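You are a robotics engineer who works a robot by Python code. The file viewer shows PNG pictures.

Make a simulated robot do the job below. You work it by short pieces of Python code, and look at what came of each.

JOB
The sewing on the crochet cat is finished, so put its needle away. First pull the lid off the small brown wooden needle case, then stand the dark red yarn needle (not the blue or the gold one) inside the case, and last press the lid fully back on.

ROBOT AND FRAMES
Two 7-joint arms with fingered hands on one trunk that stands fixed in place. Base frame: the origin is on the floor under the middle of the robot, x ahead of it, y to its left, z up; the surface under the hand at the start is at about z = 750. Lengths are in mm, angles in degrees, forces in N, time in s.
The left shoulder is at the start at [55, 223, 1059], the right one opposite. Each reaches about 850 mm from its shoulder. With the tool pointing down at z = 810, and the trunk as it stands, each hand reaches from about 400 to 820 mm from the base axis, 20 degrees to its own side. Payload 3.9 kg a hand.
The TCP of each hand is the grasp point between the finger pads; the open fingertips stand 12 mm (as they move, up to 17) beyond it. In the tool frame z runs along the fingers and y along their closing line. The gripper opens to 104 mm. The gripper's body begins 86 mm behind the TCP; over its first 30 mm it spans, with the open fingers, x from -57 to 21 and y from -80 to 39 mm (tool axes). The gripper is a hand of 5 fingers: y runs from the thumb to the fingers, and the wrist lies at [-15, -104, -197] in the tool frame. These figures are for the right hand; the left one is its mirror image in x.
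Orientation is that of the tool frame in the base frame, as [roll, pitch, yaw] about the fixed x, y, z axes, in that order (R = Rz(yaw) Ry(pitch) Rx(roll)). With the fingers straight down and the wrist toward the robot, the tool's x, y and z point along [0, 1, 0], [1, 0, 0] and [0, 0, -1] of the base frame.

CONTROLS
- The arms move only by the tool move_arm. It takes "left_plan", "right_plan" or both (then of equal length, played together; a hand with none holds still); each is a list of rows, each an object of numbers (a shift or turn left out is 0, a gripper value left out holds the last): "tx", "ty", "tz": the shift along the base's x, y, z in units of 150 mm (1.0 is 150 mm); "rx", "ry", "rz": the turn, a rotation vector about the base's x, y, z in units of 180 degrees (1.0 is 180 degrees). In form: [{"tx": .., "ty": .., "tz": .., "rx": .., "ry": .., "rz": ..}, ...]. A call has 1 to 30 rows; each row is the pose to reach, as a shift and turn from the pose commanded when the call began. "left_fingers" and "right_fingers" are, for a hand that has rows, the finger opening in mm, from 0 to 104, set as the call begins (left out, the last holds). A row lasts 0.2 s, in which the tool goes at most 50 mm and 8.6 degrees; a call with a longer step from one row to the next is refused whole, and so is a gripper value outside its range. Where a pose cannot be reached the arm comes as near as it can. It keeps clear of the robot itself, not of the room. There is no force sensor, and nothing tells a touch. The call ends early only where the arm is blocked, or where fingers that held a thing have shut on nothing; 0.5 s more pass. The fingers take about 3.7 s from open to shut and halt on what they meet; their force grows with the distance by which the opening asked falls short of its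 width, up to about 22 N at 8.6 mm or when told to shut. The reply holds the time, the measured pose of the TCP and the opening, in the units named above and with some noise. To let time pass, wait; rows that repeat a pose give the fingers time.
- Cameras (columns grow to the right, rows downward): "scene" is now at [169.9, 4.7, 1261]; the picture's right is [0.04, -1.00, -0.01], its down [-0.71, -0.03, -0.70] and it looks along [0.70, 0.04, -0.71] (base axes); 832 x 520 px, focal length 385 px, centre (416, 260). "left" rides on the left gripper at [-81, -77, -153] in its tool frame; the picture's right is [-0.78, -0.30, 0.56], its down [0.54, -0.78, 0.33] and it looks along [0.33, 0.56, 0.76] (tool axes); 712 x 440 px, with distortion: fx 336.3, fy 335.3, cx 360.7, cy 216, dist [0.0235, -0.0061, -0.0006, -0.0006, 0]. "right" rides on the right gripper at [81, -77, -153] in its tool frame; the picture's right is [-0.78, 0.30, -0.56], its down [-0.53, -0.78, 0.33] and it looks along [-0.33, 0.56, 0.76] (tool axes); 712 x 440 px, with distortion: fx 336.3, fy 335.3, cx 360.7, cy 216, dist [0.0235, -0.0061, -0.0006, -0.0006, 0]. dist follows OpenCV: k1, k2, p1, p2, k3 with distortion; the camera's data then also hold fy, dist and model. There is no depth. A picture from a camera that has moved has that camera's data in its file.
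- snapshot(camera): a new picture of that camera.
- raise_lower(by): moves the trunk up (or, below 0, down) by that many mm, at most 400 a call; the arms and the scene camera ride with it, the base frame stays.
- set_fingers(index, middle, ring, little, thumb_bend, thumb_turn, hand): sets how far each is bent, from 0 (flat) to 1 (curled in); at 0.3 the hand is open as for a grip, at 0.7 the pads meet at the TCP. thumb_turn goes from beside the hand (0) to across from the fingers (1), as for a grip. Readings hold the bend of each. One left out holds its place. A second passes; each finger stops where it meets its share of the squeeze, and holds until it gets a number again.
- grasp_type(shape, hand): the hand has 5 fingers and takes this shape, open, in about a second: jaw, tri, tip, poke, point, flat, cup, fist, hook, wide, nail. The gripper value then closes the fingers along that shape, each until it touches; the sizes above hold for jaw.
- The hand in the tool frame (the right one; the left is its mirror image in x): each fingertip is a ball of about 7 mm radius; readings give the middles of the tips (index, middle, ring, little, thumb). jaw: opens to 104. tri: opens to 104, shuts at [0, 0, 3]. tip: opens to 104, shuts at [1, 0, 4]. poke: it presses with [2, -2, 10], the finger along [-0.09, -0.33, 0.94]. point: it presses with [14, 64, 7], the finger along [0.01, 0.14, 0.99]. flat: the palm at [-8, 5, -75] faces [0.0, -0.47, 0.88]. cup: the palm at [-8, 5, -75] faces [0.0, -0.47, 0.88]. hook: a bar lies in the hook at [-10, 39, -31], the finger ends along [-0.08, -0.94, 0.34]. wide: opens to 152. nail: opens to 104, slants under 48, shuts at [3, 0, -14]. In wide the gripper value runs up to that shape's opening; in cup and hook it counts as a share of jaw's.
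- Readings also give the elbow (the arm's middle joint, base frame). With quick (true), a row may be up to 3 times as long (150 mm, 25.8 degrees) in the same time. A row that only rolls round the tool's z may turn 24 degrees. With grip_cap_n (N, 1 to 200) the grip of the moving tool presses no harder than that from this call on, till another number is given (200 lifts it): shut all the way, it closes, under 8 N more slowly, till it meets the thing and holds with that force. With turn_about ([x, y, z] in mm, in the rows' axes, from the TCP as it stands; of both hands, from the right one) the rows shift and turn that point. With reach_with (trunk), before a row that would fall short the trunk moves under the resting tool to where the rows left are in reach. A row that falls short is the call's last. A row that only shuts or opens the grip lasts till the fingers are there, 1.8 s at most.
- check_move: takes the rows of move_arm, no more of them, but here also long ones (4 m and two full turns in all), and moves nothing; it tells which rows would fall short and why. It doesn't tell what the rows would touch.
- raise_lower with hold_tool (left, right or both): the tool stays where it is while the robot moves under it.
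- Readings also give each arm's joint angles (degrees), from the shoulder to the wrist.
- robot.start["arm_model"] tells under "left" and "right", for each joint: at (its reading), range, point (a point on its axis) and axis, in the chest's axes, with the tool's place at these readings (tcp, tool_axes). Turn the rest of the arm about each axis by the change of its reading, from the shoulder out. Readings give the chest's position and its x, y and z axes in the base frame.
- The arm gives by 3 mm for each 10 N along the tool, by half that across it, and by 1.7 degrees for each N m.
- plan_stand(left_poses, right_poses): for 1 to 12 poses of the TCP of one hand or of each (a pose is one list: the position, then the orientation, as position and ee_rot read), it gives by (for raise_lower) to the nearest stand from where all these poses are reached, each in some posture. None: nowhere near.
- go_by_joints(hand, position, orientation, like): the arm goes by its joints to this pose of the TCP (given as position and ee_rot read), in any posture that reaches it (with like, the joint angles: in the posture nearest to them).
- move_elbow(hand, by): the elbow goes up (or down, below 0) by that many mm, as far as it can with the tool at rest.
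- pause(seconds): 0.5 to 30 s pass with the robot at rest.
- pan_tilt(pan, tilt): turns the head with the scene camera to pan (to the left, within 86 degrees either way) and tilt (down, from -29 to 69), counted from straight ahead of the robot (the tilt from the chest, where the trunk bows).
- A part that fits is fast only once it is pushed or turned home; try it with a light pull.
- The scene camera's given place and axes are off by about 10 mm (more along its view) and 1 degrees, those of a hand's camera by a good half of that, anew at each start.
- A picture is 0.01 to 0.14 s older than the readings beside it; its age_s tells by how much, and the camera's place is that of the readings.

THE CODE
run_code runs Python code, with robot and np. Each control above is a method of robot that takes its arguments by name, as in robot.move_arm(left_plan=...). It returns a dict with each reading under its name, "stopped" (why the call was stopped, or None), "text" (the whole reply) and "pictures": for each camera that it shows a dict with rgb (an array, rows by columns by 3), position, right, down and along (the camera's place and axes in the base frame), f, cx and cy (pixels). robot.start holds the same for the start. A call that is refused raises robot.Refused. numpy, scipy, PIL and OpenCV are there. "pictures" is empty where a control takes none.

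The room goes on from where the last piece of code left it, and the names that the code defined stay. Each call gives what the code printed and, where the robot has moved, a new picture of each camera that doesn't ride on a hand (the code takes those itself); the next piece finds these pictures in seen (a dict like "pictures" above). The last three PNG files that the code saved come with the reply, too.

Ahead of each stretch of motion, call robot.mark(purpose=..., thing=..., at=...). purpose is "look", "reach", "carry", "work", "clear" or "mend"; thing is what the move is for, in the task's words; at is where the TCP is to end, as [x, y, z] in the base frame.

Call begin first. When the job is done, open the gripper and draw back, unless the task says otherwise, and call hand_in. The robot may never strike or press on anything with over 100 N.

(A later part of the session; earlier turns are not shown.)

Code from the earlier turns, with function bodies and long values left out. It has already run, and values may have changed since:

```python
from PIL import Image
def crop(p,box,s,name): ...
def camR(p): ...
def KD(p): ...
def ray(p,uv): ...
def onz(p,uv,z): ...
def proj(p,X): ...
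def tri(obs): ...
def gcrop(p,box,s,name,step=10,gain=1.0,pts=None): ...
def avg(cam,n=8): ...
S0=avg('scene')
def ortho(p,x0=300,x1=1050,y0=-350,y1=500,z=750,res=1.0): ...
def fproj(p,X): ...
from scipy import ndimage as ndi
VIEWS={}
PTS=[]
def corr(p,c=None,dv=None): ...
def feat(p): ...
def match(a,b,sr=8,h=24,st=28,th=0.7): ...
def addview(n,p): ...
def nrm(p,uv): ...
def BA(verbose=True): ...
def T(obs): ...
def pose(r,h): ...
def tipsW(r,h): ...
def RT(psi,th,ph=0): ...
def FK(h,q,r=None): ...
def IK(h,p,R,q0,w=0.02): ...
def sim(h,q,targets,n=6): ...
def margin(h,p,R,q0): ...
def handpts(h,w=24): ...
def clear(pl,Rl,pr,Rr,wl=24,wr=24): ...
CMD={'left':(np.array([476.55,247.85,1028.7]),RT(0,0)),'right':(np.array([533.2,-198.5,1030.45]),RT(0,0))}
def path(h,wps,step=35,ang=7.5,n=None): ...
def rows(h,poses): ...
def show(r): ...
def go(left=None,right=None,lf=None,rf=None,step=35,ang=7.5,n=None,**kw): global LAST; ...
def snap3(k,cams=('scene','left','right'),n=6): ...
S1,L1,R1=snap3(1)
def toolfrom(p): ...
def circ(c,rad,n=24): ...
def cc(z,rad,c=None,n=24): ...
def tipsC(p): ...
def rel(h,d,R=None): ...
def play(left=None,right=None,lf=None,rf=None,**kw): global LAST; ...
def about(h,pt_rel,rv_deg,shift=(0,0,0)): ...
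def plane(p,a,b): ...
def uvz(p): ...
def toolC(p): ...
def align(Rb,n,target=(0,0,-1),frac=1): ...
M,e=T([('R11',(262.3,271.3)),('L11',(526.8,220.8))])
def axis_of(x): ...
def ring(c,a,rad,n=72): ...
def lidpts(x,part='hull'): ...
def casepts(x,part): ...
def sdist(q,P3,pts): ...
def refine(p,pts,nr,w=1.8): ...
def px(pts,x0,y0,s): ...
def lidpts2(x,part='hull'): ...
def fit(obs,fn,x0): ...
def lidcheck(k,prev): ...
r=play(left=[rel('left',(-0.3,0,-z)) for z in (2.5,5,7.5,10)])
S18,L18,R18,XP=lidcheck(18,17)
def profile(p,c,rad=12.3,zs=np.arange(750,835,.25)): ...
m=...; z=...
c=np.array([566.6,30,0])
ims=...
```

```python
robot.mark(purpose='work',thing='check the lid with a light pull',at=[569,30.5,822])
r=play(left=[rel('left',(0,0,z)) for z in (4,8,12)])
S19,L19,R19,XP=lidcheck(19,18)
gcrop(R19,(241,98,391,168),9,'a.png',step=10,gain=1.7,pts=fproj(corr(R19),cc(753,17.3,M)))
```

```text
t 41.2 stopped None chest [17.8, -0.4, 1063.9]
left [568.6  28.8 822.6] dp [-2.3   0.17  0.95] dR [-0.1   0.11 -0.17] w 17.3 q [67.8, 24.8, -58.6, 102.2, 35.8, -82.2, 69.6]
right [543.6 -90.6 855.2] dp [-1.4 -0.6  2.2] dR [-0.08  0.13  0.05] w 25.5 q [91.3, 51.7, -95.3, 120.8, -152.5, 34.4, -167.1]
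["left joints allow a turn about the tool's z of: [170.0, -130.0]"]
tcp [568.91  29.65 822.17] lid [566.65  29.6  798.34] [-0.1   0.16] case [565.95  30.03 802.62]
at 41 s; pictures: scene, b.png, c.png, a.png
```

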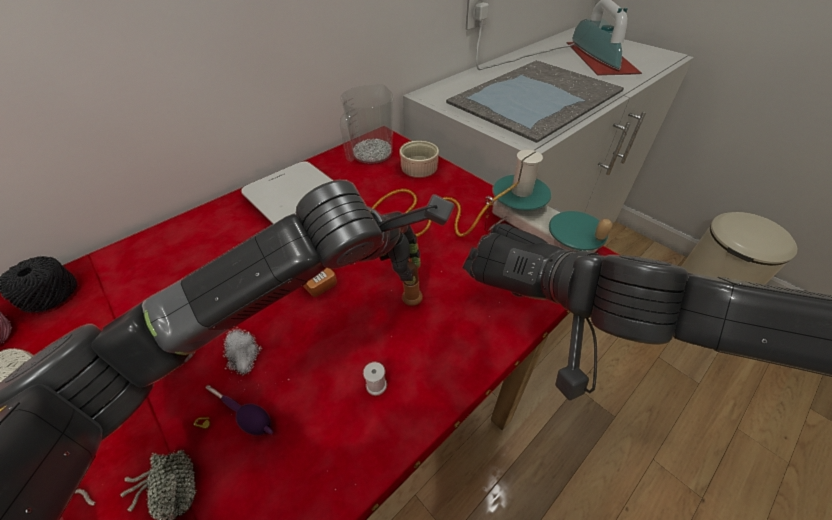

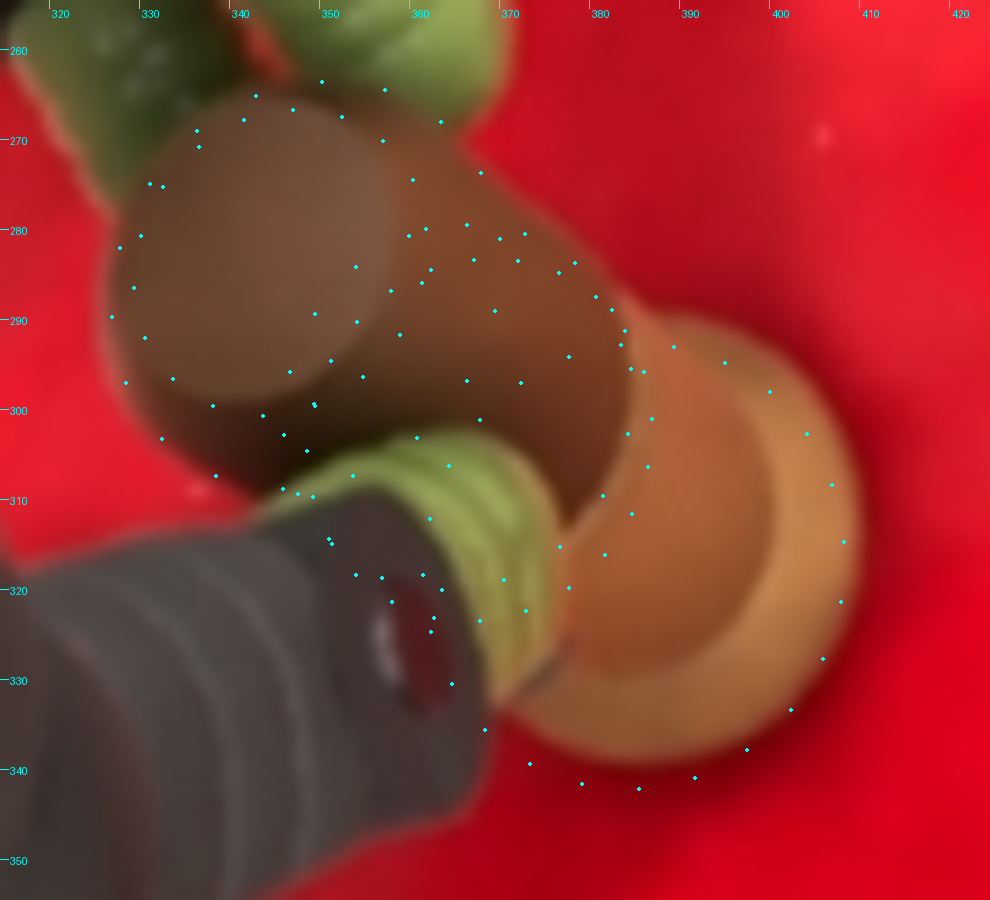

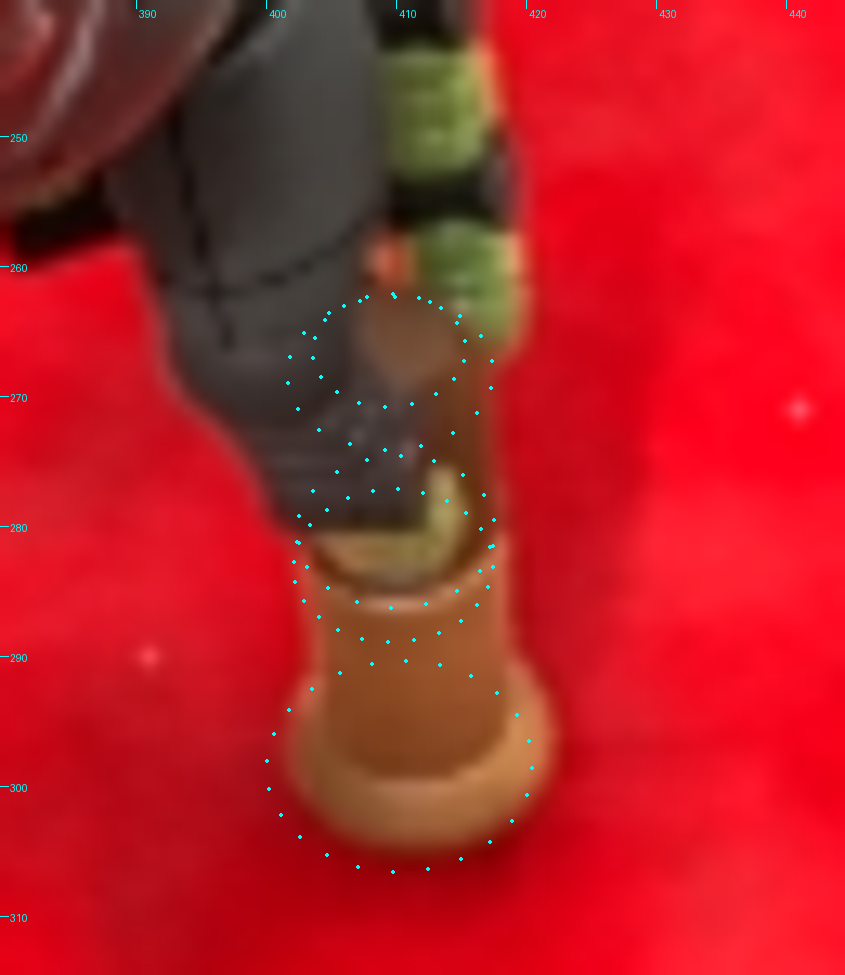

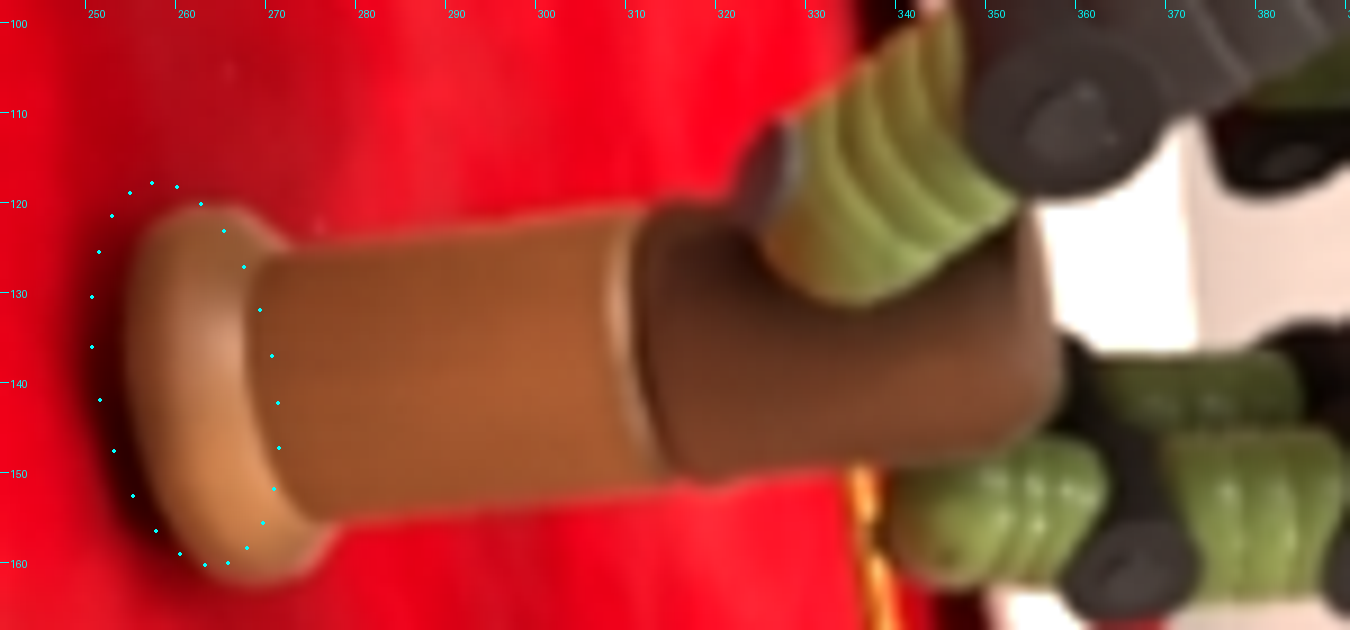

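```python
robot.mark(purpose='carry',thing='closed needle case back onto the table',at=[569,30,817])
r=play(left=[rel('left',(0,0,-3)),rel('left',(0,0,-5.8))])
robot.mark(purpose='clear',thing='needle case',at=[540,120,930])
r=play(left=[rel('left',(0,0,0))]*3,lf=48)
print(r['left_fingertips'])
assert r['left_width']>32
r=go(left=[rel('left',(0,12,45)),(np.array([540,120,930.]),CMD['left'][1])],right=[rel('right',(-15,-40,50))],step=30)
S20,L20,R20=snap3(20,n=12)
[match(a,b,sr=5) for a,b in [('R14','R20'),('S0','R20'),('L6','L20'),('S0','L20'),('S0','S20')]]; BA(False)
c=fproj(corr(R20),[567,29,790])[0].astype(int); gcrop(R20,(c[0]-65,c[1]-40,c[0]+65,c[1]+40),9,'a.png',gain=1.7)
c=fproj(corr(L20),[567,29,790])[0].astype(int); gcrop(L20,(c[0]-45,c[1]-45,c[0]+45,c[1]+45),9,'b.png',gain=1.3)
a=gcrop(S0,(390,255,435,315),14,None,gain=1.6);b=gcrop(S20,(390,255,435,315),14,None,gain=1.6)
im=Image.new('RGB',(a.width*2,a.height));im.paste(a,(0,0));im.paste(b,(a.width,0));im.save('c.png')
```

```text
t 42.2 stopped None chest [17.4, -0.5, 1064.0]
left [568.6  29.  818.6] dp [-2.3   0.37  2.75] dR [-0.09 -0.08 -0.11] w 17.6 q [67.3, 24.9, -58.7, 102.1, 35.4, -81.6, 69.5]
right [543.3 -90.5 854.9] dp [-1.7 -0.5  1.9] dR [-0.08  0.13  0.05] w 25.5 q [91.2, 51.7, -95.4, 120.7, -152.5, 34.3, -167.1]
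["left joints allow a turn about the tool's z of: [170.0, -130.0]"]
t 44.0 stopped None chest [17.8, -0.4, 1063.9]
left [568.8  30.  815.8] dp [-2.1   1.37 -0.05] dR [-0.1   0.11 -0.17] w 48.1 q [67.2, 24.9, -58.8, 102.0, 35.2, -81.5, 69.6]
right [543.5 -90.5 854.9] dp [-1.5 -0.5  1.9] dR [-0.08  0.13  0.05] w 25.5 q [91.2, 51.7, -95.4, 120.8, -152.5, 34.3, -167.1]
["left joints allow a turn about the tool's z of: [170.0, -130.0]"]
[[-8.8, 31.5, 4.3], [8.6, 30.6, 3.7], [25.1, -6.9, -55.5], [36.5, -7.6, -62.1], [0.2, -32.4, 2.2]]
t 45.9 stopped None chest [17.7, -0.2, 1063.5]
left [537.1 122.  931.5] dp [-2.9  2.   1.5] dR [-0.2   0.2  -0.19] w 48.0 q [74.9, 38.4, -47.4, 113.7, 53.0, -92.2, 65.3]
right [ 529.  -131.3  905.2] dp [-1.  -1.3  2.2] dR [0.1  0.17 0.18] w 25.5 q [107.4, 60.2, -104.5, 125.7, -140.3, 29.9, -171.4]
["left joints allow a turn about the tool's z of: [210.0, -150.0]", "right joints allow a turn about the tool's z of: [20.0, 0.0]"]
at 46 s; pictures: scene, a.png, b.png, c.png
```

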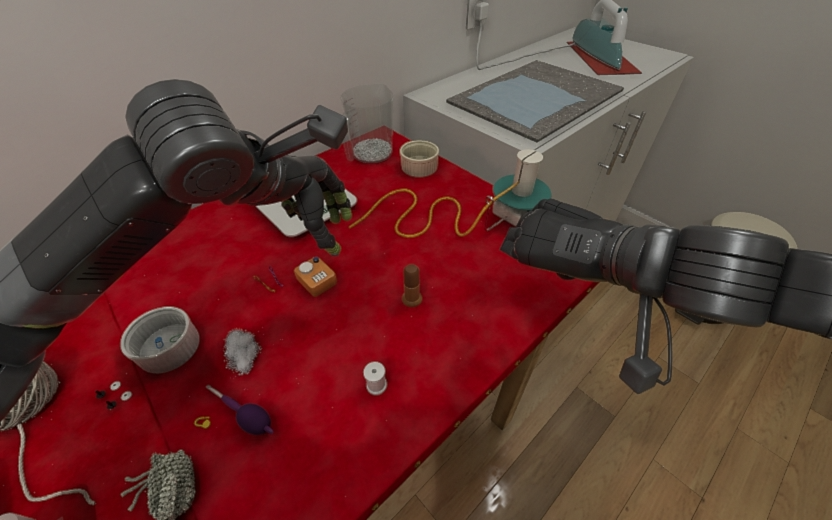

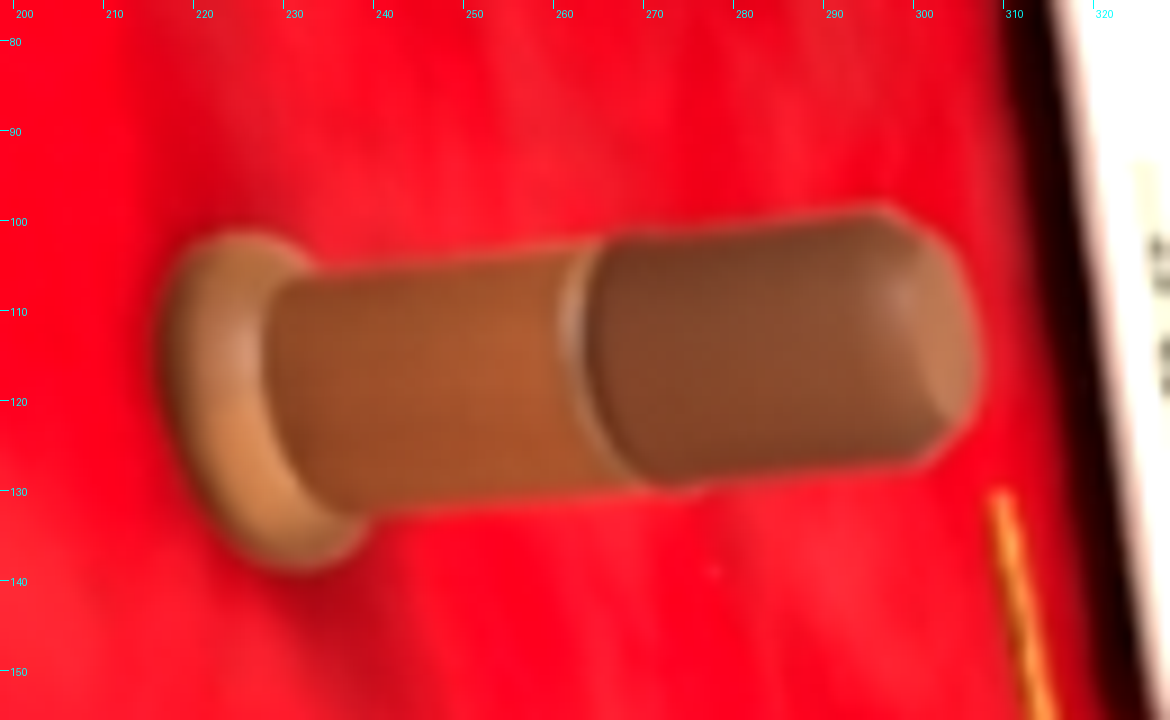

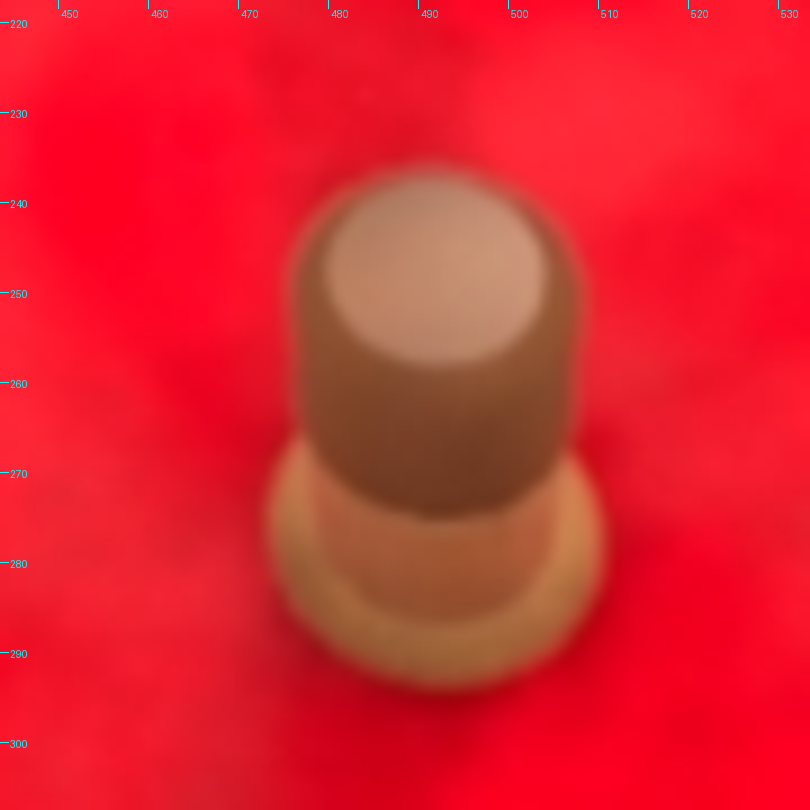

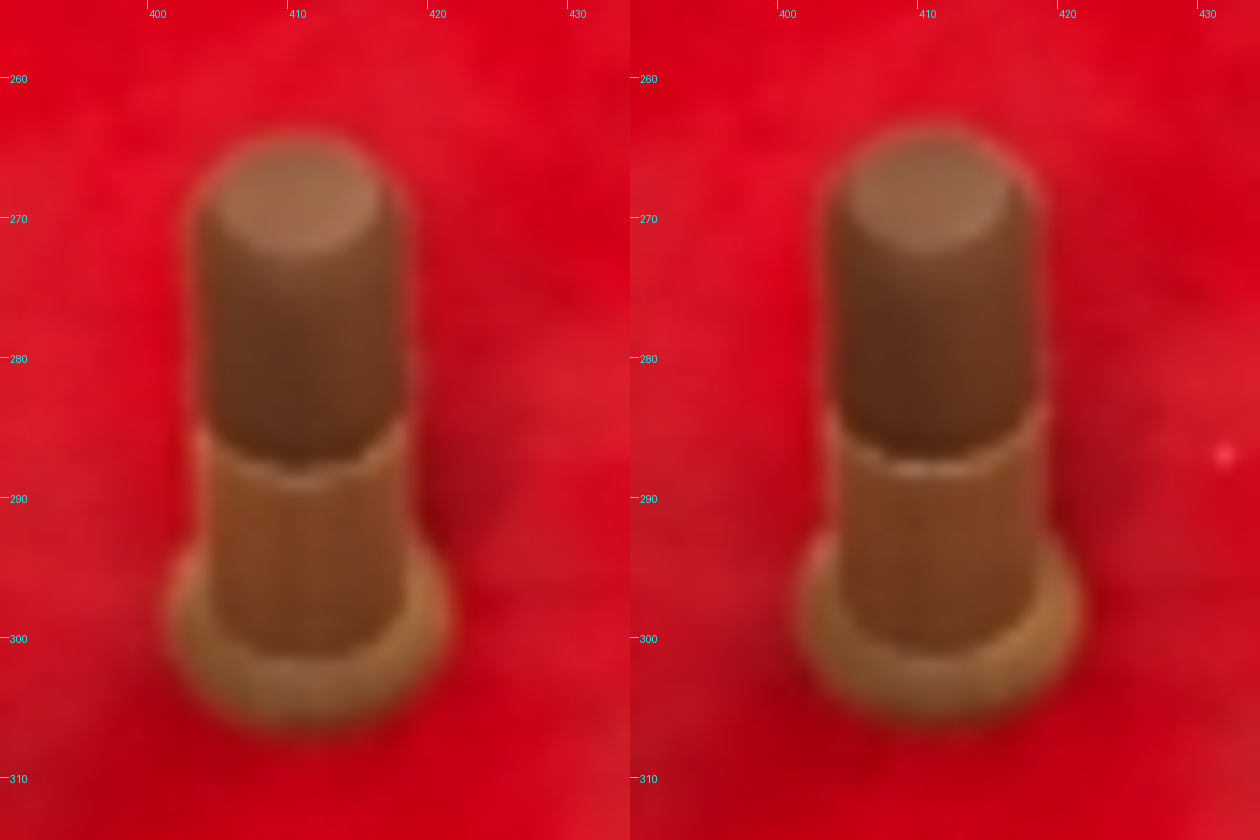

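Request:
hand_in()

```text
Handed in.
```

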